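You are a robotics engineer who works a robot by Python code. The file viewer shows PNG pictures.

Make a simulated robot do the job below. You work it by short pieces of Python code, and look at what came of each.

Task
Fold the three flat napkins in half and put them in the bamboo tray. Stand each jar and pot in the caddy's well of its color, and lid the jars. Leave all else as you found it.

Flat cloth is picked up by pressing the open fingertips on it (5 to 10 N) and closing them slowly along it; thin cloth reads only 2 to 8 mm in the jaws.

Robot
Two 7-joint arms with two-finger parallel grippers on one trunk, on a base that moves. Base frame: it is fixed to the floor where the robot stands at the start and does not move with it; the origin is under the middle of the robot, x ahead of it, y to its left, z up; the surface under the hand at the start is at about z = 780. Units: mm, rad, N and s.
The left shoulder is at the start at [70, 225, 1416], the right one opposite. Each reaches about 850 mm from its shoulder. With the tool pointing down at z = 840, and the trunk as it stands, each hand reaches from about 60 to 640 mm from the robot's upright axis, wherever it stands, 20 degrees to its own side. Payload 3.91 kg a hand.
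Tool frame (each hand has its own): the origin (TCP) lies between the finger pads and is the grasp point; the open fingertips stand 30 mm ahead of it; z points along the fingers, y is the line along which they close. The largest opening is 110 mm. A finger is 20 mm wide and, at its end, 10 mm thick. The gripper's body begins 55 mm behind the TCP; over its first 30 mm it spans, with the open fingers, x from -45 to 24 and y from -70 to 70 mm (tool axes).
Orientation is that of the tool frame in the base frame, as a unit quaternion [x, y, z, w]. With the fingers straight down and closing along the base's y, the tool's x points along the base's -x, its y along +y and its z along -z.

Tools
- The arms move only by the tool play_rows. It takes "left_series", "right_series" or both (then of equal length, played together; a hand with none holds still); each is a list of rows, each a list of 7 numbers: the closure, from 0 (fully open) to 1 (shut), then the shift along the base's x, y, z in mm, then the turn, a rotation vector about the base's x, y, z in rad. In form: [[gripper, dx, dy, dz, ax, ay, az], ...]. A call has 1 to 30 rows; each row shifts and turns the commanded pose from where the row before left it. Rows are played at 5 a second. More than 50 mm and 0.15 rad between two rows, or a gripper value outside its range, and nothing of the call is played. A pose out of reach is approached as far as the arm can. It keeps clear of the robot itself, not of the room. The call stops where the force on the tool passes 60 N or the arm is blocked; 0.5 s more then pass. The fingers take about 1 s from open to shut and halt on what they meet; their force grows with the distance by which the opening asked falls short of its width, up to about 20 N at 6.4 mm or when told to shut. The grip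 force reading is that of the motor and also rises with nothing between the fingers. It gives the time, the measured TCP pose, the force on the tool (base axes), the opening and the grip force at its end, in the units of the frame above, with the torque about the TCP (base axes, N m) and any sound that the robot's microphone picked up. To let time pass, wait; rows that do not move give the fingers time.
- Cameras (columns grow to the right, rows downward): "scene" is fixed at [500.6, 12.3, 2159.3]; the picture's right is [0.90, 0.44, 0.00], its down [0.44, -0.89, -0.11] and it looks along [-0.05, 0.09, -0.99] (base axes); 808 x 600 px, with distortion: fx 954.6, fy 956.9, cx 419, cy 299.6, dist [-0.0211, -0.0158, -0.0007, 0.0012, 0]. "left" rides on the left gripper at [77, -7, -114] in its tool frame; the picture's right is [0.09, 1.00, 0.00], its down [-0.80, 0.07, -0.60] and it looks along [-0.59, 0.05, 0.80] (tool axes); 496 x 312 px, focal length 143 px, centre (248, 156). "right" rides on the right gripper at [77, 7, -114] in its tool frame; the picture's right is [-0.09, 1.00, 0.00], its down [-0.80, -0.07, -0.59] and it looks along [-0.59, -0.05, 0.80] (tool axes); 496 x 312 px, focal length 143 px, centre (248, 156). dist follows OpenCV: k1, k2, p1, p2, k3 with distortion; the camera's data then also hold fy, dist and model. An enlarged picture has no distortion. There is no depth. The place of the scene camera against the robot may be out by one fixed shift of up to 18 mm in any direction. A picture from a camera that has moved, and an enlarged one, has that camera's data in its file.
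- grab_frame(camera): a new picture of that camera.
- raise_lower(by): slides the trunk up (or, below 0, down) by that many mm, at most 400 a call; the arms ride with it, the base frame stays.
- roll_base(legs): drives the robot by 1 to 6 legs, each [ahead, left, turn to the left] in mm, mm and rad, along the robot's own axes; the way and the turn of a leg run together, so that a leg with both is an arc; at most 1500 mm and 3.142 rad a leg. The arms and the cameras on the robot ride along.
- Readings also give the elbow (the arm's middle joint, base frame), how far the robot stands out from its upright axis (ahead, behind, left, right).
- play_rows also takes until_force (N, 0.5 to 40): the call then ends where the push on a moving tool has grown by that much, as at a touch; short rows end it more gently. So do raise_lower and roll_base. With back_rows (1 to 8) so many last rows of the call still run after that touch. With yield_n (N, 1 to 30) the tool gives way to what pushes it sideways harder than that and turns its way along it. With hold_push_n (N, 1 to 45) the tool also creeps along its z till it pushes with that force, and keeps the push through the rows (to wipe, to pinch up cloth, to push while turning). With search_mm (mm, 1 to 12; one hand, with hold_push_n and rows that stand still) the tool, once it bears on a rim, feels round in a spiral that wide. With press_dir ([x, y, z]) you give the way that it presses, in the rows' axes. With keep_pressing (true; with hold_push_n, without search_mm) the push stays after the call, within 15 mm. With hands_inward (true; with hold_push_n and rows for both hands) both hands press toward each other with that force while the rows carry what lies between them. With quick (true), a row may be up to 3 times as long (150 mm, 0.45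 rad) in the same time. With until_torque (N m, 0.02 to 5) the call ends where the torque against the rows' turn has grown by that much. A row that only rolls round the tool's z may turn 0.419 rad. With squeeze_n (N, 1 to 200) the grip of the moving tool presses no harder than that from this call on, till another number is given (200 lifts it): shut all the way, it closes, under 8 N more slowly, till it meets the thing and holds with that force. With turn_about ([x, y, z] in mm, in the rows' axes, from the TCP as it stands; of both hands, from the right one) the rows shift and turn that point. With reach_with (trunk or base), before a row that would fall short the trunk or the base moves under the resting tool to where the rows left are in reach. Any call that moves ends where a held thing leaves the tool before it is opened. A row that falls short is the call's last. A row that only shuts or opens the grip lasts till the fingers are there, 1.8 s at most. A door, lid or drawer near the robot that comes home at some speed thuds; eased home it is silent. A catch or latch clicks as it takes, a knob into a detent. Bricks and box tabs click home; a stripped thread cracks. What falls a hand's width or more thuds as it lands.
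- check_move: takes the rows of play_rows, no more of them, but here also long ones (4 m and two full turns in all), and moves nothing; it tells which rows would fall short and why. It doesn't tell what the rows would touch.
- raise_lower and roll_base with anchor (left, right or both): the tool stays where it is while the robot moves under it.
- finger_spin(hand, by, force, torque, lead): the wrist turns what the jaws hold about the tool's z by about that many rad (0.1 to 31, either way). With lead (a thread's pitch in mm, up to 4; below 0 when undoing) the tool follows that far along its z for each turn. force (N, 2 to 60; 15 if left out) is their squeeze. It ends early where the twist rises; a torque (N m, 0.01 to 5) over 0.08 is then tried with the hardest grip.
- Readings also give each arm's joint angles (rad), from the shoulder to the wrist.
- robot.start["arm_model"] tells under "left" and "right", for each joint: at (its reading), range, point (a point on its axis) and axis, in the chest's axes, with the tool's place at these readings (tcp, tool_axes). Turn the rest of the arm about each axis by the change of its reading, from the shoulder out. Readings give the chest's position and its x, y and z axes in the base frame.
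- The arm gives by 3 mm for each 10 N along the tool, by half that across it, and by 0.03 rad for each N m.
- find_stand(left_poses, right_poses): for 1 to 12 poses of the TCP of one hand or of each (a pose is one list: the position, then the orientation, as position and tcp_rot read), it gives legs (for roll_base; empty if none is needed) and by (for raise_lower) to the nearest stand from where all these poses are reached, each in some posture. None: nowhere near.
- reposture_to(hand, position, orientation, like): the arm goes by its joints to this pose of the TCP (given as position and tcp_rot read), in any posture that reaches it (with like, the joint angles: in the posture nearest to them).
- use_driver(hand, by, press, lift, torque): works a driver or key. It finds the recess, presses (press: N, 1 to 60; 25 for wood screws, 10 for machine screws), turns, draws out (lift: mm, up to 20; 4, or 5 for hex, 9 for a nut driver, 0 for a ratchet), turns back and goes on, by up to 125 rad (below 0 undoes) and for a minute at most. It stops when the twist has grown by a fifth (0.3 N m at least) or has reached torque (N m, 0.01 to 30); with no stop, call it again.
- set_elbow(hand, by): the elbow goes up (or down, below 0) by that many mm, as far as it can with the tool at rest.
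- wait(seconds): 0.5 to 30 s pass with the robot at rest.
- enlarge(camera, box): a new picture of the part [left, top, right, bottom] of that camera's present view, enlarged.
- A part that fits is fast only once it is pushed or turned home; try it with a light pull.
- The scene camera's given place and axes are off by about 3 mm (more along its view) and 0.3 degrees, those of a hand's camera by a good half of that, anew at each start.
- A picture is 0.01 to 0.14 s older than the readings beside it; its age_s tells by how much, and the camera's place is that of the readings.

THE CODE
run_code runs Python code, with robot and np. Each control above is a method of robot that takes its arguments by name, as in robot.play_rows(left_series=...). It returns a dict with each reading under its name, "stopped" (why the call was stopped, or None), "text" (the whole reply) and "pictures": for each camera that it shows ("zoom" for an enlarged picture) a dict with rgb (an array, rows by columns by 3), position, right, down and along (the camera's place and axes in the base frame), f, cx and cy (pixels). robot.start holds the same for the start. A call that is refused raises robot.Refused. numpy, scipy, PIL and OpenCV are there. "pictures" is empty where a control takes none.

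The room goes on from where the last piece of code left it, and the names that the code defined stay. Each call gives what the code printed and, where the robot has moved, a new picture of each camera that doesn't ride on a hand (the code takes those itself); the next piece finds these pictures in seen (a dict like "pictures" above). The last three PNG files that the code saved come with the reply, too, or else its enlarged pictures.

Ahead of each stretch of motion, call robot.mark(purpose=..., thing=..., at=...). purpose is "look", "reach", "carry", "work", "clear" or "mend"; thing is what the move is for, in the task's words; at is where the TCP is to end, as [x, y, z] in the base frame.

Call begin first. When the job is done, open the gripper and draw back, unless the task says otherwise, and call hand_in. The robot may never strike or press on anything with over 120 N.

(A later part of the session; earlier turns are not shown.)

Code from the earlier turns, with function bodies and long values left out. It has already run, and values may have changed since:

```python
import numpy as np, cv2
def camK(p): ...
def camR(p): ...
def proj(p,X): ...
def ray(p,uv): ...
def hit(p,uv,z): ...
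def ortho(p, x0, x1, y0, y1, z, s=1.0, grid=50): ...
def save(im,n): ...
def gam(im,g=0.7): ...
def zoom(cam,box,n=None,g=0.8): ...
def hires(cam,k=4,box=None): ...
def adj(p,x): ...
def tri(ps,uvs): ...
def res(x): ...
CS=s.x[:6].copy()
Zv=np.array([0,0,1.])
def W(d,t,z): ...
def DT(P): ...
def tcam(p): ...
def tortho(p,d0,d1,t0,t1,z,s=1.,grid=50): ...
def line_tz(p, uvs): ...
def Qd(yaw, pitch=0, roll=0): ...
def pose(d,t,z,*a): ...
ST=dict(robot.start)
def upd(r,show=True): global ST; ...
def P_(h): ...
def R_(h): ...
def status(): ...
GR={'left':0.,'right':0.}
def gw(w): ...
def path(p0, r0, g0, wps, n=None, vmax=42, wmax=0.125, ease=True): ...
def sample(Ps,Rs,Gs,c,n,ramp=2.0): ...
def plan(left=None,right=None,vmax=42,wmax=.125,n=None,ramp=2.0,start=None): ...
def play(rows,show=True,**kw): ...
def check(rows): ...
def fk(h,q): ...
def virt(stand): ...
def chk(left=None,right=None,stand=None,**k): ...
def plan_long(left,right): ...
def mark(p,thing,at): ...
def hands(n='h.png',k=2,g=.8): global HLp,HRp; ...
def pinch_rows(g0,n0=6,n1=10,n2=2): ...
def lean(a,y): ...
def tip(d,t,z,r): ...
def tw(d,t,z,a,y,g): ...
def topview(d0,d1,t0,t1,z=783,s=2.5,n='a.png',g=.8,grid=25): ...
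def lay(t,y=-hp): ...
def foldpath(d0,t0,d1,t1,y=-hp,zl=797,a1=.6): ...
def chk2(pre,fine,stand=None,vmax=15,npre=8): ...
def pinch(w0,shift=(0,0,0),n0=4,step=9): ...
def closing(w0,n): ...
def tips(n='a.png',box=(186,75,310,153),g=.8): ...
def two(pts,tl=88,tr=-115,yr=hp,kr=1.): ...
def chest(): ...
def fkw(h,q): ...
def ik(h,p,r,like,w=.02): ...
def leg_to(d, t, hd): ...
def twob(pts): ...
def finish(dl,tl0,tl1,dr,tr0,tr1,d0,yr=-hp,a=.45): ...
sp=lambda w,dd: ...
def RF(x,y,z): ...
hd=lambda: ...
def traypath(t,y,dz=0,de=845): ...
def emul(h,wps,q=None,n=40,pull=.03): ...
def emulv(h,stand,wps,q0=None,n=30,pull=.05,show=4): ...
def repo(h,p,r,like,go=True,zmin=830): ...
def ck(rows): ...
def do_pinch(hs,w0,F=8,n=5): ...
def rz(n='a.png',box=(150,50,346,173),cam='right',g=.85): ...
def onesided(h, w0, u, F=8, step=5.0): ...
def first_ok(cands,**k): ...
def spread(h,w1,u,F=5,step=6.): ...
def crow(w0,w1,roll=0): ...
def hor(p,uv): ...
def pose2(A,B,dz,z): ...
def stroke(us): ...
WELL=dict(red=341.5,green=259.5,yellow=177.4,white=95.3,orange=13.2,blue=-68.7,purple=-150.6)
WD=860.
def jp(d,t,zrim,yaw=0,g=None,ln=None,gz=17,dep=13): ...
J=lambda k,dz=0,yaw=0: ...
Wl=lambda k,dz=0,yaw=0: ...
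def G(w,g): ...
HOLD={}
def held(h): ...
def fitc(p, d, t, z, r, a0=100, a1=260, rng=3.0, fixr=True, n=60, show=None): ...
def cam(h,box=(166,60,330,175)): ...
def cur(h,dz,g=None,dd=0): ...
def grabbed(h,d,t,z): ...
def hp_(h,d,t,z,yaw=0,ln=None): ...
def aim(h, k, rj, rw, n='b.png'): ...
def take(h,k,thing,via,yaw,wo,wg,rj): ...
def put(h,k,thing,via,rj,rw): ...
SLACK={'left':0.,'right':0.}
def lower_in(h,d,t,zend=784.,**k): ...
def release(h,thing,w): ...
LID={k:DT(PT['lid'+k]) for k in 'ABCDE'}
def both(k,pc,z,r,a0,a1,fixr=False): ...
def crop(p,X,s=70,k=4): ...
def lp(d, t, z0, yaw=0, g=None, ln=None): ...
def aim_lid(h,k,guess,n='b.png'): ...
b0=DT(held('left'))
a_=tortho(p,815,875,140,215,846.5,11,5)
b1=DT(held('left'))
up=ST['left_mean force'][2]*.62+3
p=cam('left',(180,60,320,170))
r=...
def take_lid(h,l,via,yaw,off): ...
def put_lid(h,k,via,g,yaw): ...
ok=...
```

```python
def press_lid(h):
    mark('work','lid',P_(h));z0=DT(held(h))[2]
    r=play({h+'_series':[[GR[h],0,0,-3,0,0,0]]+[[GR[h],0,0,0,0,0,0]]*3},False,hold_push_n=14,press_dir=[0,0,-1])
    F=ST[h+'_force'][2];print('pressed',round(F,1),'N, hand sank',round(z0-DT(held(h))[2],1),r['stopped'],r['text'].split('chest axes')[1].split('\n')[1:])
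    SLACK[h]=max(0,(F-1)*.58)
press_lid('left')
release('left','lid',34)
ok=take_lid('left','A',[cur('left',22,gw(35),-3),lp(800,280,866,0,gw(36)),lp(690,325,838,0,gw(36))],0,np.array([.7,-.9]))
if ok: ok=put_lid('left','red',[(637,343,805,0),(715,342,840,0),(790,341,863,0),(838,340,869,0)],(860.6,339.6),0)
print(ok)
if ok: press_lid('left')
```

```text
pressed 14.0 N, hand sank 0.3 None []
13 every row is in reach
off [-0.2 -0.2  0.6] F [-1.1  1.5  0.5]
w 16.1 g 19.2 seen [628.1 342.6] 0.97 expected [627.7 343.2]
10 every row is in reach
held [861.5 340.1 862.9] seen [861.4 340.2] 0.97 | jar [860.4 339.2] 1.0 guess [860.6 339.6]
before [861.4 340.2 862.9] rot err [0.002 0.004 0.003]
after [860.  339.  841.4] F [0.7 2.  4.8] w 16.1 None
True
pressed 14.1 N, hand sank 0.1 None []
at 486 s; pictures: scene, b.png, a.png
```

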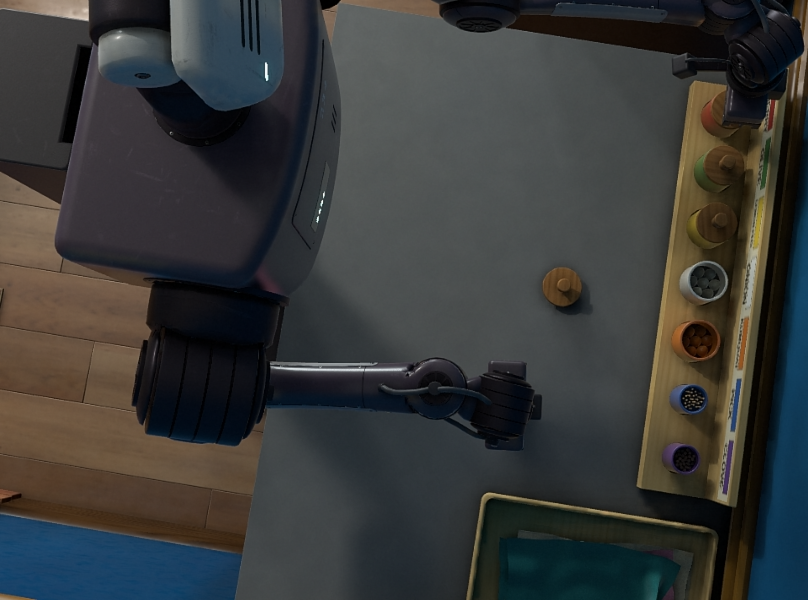

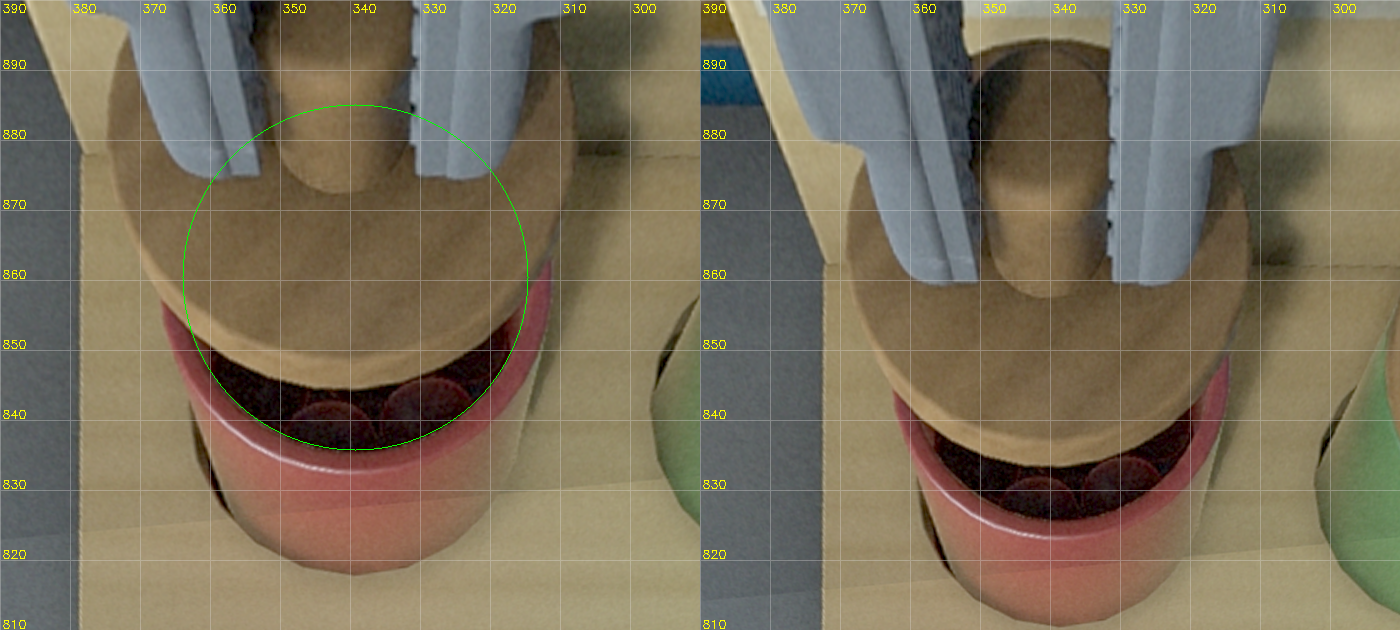

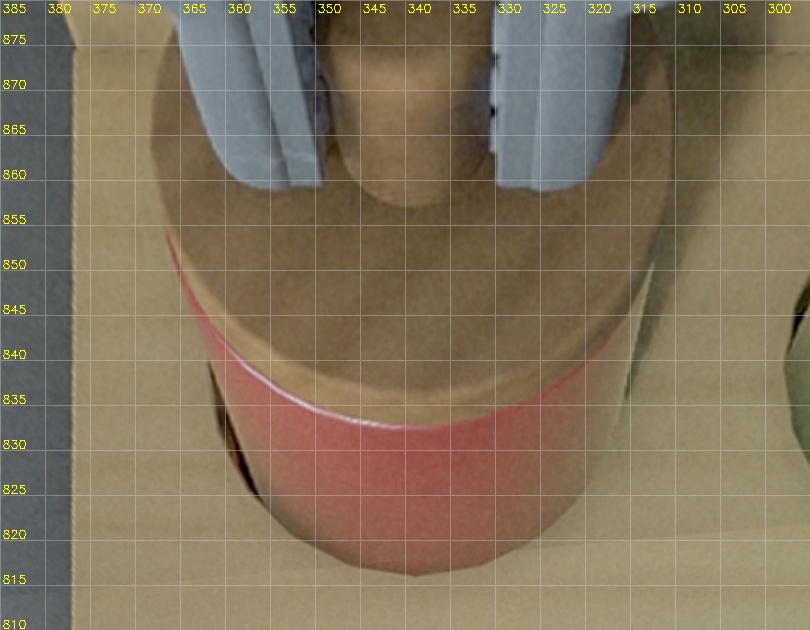

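```python
release('left','lid',34)
p=cam('right',(190,70,310,160));c,_,q=fitc(p,616,-113.5,793,27.7,-60,60);c2,_,q2=fitc(p,616,-113.5,787,27.9,125,235);print(c,q,c2,q2)
d,t=c2 if q2>.6 else (616,-113.5)
wE=lp(d,t,780.5,.1,gw(36));mark('reach','lid',wE[0])
rows=first_ok([dict(left=[cur('left',24,gw(38),-3),tw(790,340,900,.3,0,gw(70)),tw(690,335,905,.42,0,0.)])],vmax=32)
n=len(rows['left_series']);rows.update(plan(right=[wE],n=n));print(ck(rows))
play(rows,False);print('off',DT(P_('right')-wE[0]).round(1))
play({'right_series':[[gw(6),0,0,0,0,0,0]]*2})
p=cam('right',(190,70,310,160));c,_,q=fitc(p,d,t,787,27.9,131,241);print(c,q)
if q>.6 and abs(ST['right_gripper_width']-16.3)<2:
    grabbed('right',c[0],c[1],780.5)
    ok=put_lid('right','orange',[(628,-108,805,.1),(710,-62,840,.08),(788,-15,866,.06),(838,8,870,.05)],(860.,13.5),.05);print(ok)
    if ok: press_lid('right')
```

```text
[ 614.97585332 -112.78874853] 0.95 [ 615.23732    -112.86049134] 0.9166666666666666
8 every row is in reach
every row is in reach
off [ 0.   0.  -0.3]
t 490.3 stopped None base dt [228.  83.] head -0.0 chest z 1319.0
  left [677.3 334.3 933.5] yaw 0.1 z [ 0.41   0.006 -0.912] w 109.9 g 0.1 F [-0.2  2.  -0.4] elb [ 284.  309. 1019.] q [-0.11 -0.02  0.3   2.03 -1.11 -1.43  0.84]
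  right [ 612.1 -113.1  827.2] yaw 5.8 z [ 0.144  0.014 -0.99 ] w 16.1 g 20.5 F [-0.3  0.1 -0.3] elb [ 224. -141. 1028.] q [-0.32  0.01 -0.12  1.91  0.22 -1.44 -0.21]
[ 615.26345982 -111.77865886] 0.9166666666666666
12 every row is in reach
held [860.2  14.6 863.7] seen [860.   14.5] 0.97 | jar [859.3  13.4] 1.0 guess [860.   13.5]
before [860.   14.5 863.7] rot err [-0.003  0.006  0.002]
after [859.5  13.3 841.2] F [ 1.5 -1.1 -0.1] w 16.1 stopped in row 6 (right hand): the force on the tool changed by as much as was asked; the commanded pose now lies on the row's line, as far along as the tool got
True
pressed 15.7 N, hand sank 0.2 None []
at 496 s; pictures: scene, b.png, a.png
```

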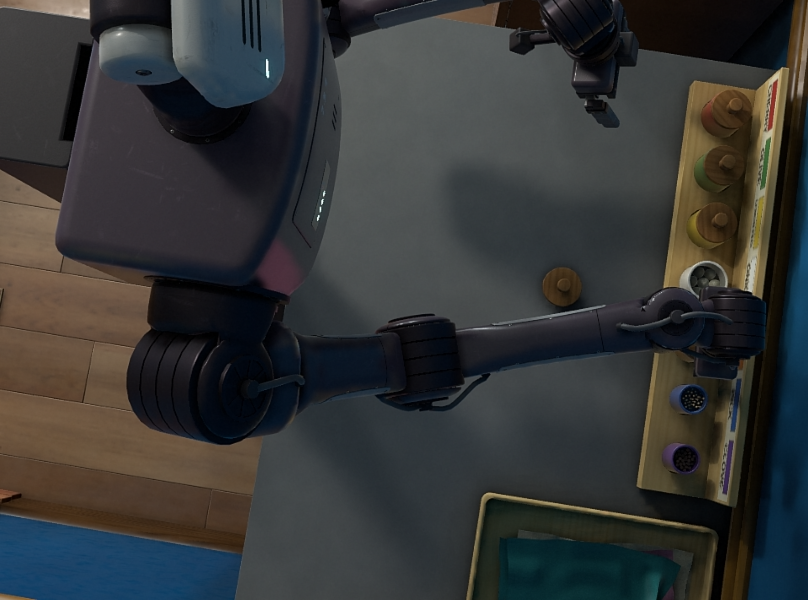

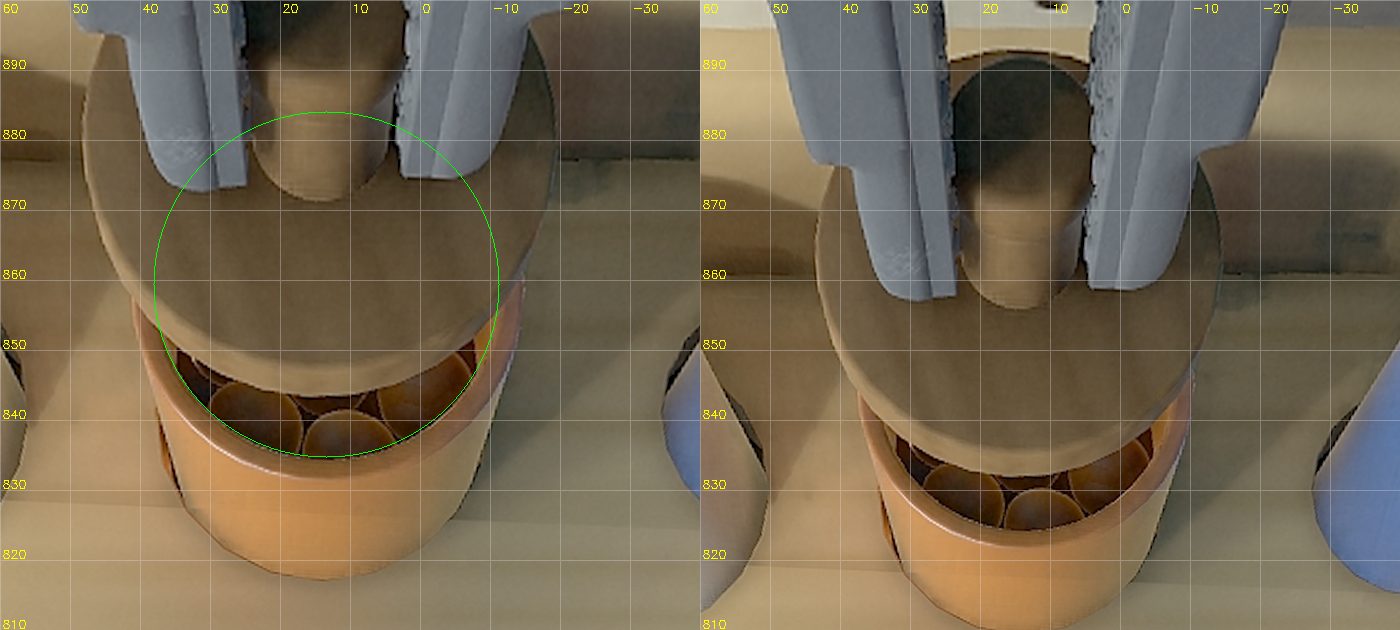

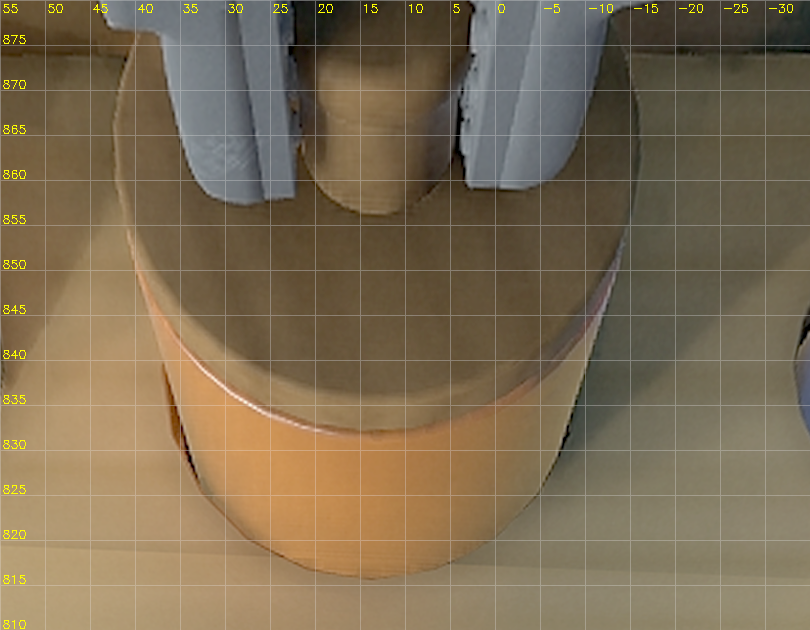

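```python
release('right','lid',34)
ok=take_lid('right','D',[cur('right',22,gw(35),-3),lp(800,25,866,.12,gw(36)),lp(715,52,838,.28,gw(36))],.35,np.array([.4,.8]))
if ok: ok=put_lid('right','white',[(679,66,805,.35),(735,78,842,.27),(792,88,865,.18),(838,94,869,.13)],(859.8,95.8),.12)
print(ok)
if ok: press_lid('right')
status()
```

```text
11 every row is in reach
off [-0.3  0.2  0.3] F [ 1.5 -0.   0.4]
w 16.1 g 20.1 seen [669.   64.8] 0.88 expected [669.6  64.3]
9 every row is in reach
held [860.2  95.9 863.7] seen [860.4  95.9] 0.93 | jar [859.7  95.8] 1.0 guess [859.8  95.8]
before [860.4  95.9 863.7] rot err [ 0.     0.002 -0.008]
after [858.9  95.1 841.4] F [0.3 0.3 4. ] w 16.1 None
True
pressed 14.9 N, hand sank 0.2 None []
t 507.0 stopped None base dt [228.  83.] head -0.0 chest z 1319.1
  left [676.4 334.6 933.7] yaw 0.1 z [ 0.41   0.006 -0.912] w 109.9 g 0.1 F [ 0.2  1.7 -0.7] elb [ 284.  309. 1019.] q [-0.11 -0.02  0.3   2.03 -1.11 -1.43  0.84]
  right [856.2  94.2 887.2] yaw 6.9 z [ 0.16   0.016 -0.987] w 16.1 g 19.4 F [-0.7 -2.2 14.9] elb [ 502.  -65. 1111.] q [ 0.71 -0.23 -0.38  0.8  -0.13 -1.38  0.45]
at 507 s; pictures: scene, b.png, a.png
```

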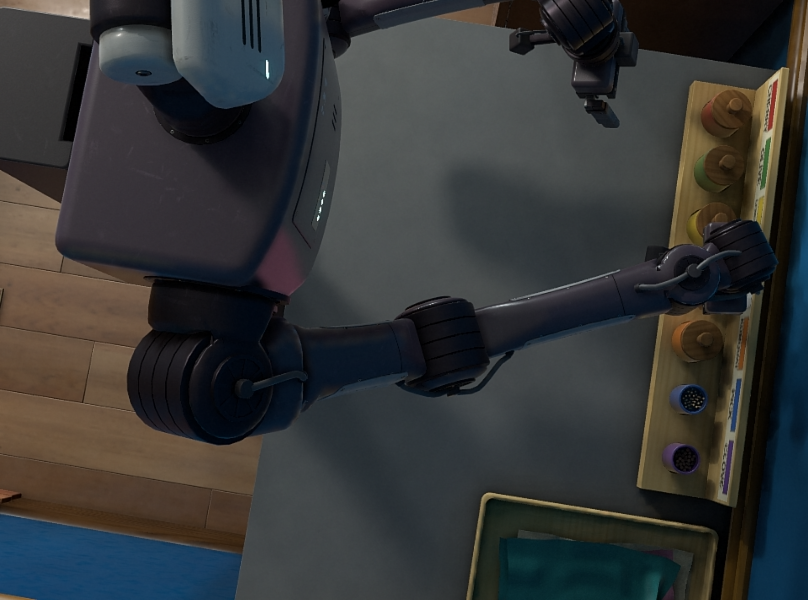

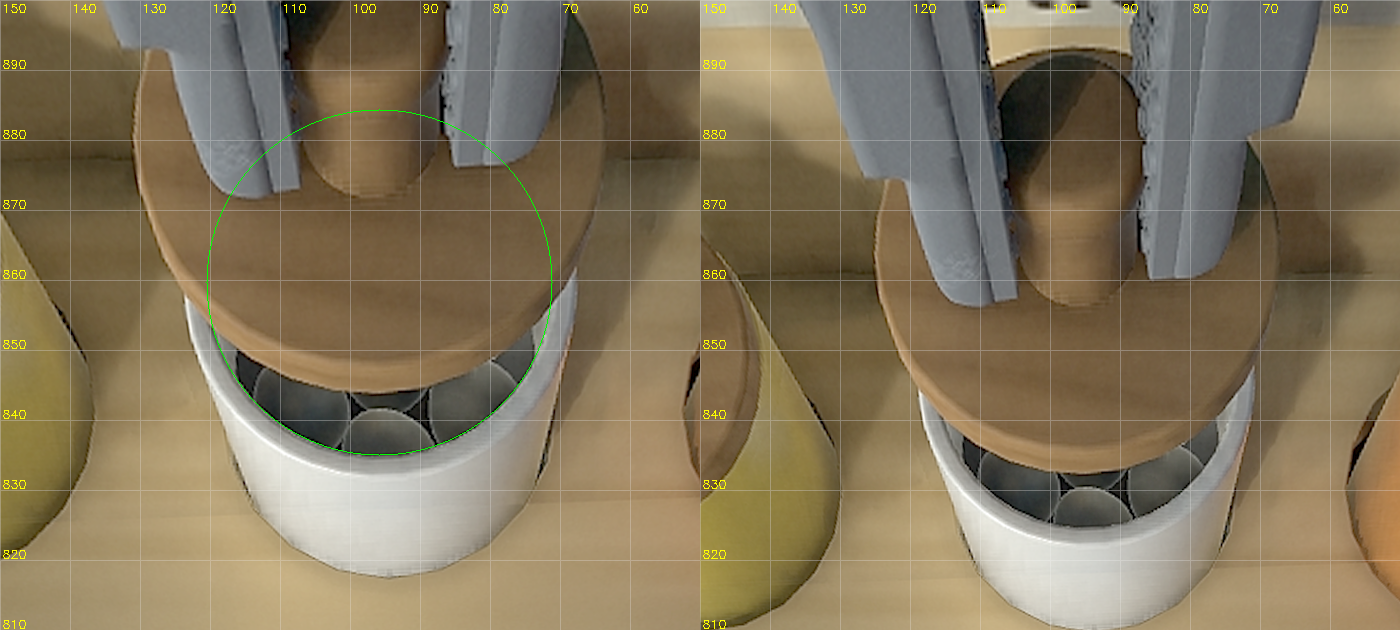

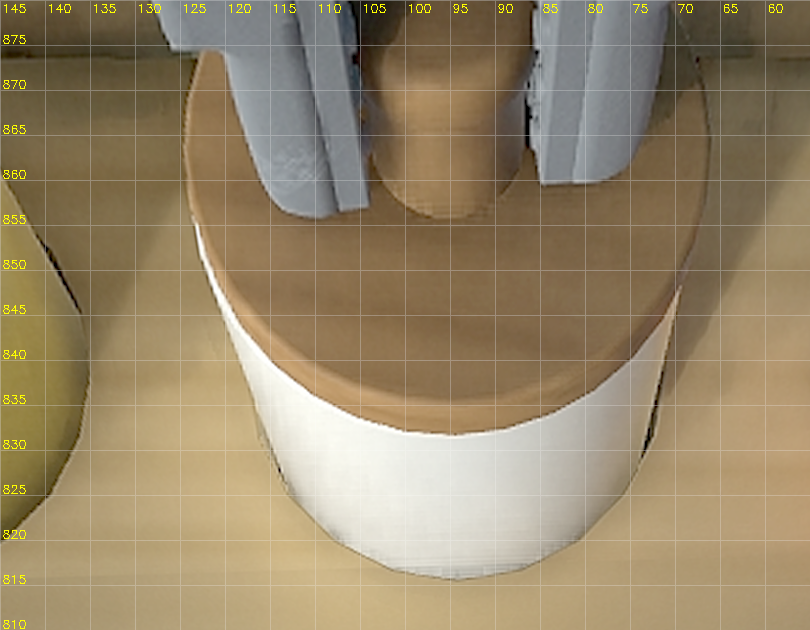

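```python
release('right','lid',34)
mark('clear','lid',tip(685,-130,905,lean(.42,0)))
rows=first_ok([dict(right=[cur('right',24,gw(38),-3),tw(790,40,900,.3,.1,gw(70)),tw(685,-130,905,.42,0,0.)])],vmax=34)
play(rows)
HS4=adj(hires('scene',4,(440,40,808,600)),CS)
save(gam(tortho(HS4,800,930,-200,400,854,3,20),.65),'a.png')
save(gam(tortho(HS4,590,940,-410,-220,795,3.5,20),.55),'b.png')
for k in('red','green','yellow','white','orange'):
    c,_,q=fitc(HS4,WD,WELL[k],853.5,27.7,-30,130,3);print(k,(c-[WD,WELL[k]]).round(1),round(q,2))
HR=hires('right',3,(0,40,250,260));save(gam(HR['rgb'],.55),'c.png')
```

```text
11 every row is in reach
t 511.3 stopped None base dt [228.  83.] head -0.0 chest z 1319.1
  left [677.4 334.2 933.5] yaw 0.1 z [ 0.41   0.006 -0.912] w 109.9 g 0.0 F [-0.   0.9 -0.4] elb [ 284.  309. 1019.] q [-0.11 -0.02  0.3   2.03 -1.11 -1.43  0.84]
  right [ 673.3 -129.7  932.7] yaw 0.3 z [ 0.406  0.005 -0.914] w 109.9 g 0.1 F [ 2.4  1.1 -0.5] elb [ 245. -146. 1024.] q [-0.25  0.02  0.02  2.11 -0.25 -1.44  0.24]
red [ 0.6 -1.9] 1.0
green [-0.1 -0.9] 0.77
yellow [-0.3 -0.2] 0.77
white [-0.4 -0.4] 0.73
orange [ 0.1 -1. ] 0.92
at 511 s; pictures: scene, a.png, b.png, c.png
```

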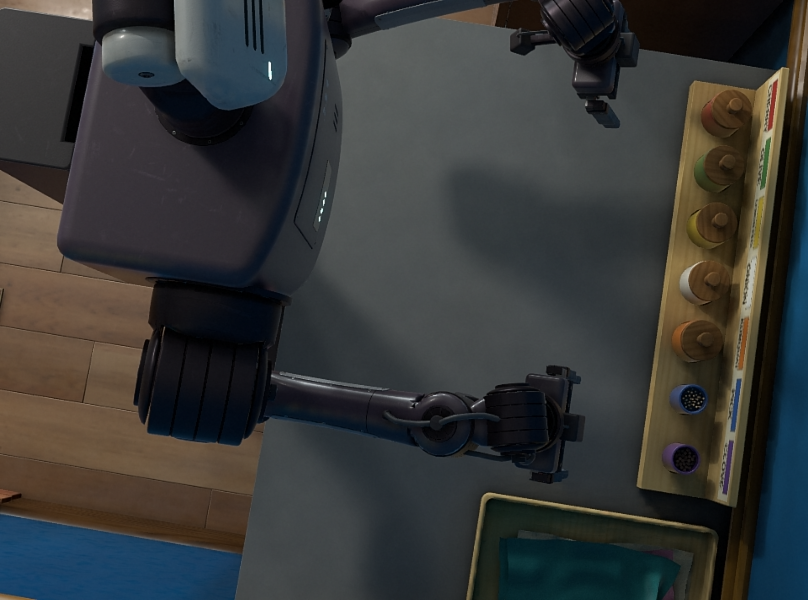

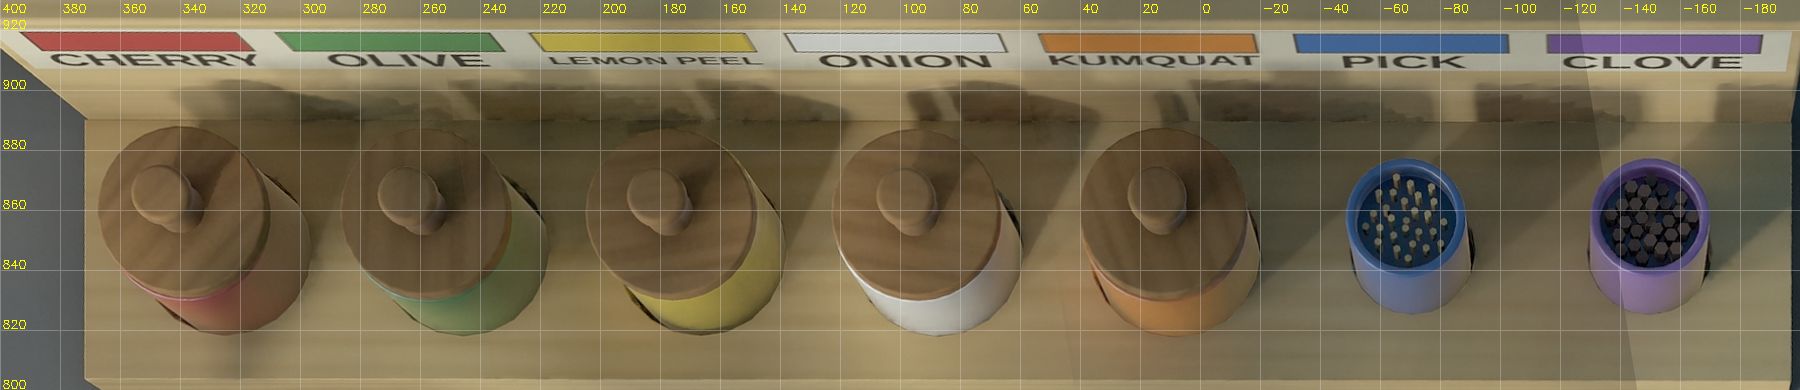

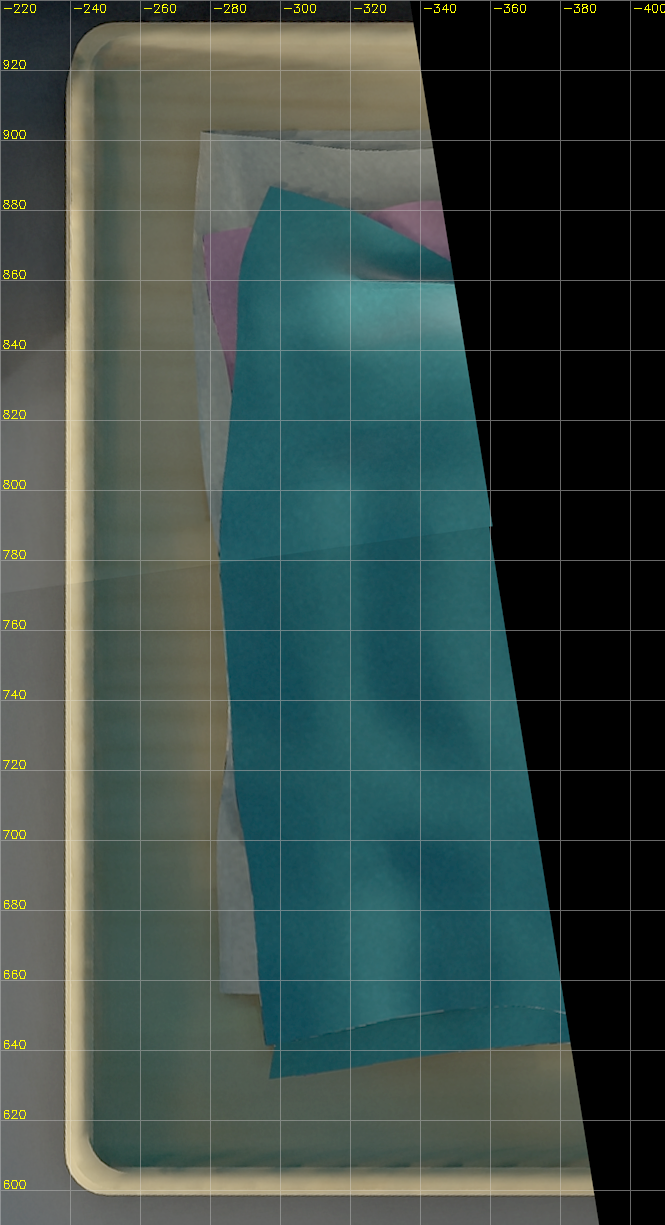

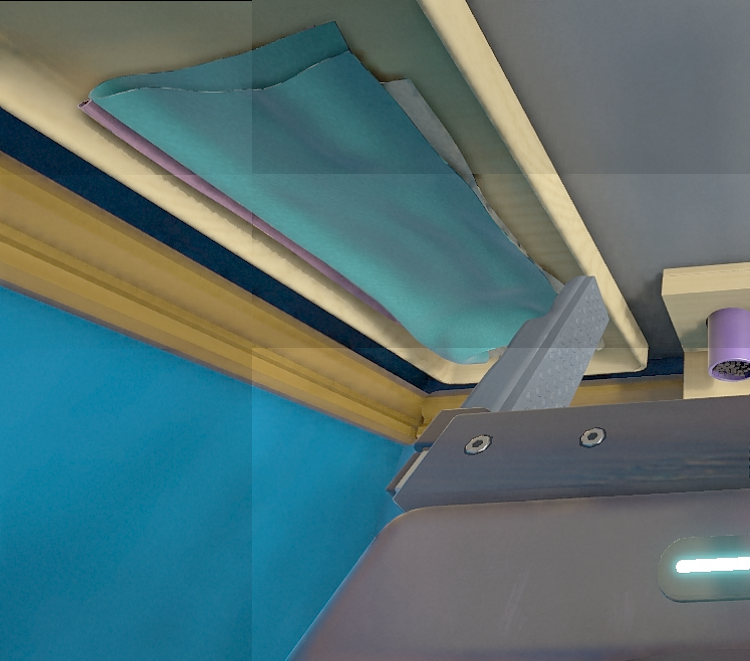

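Request:
hand_in()

```text
Handed in.
```

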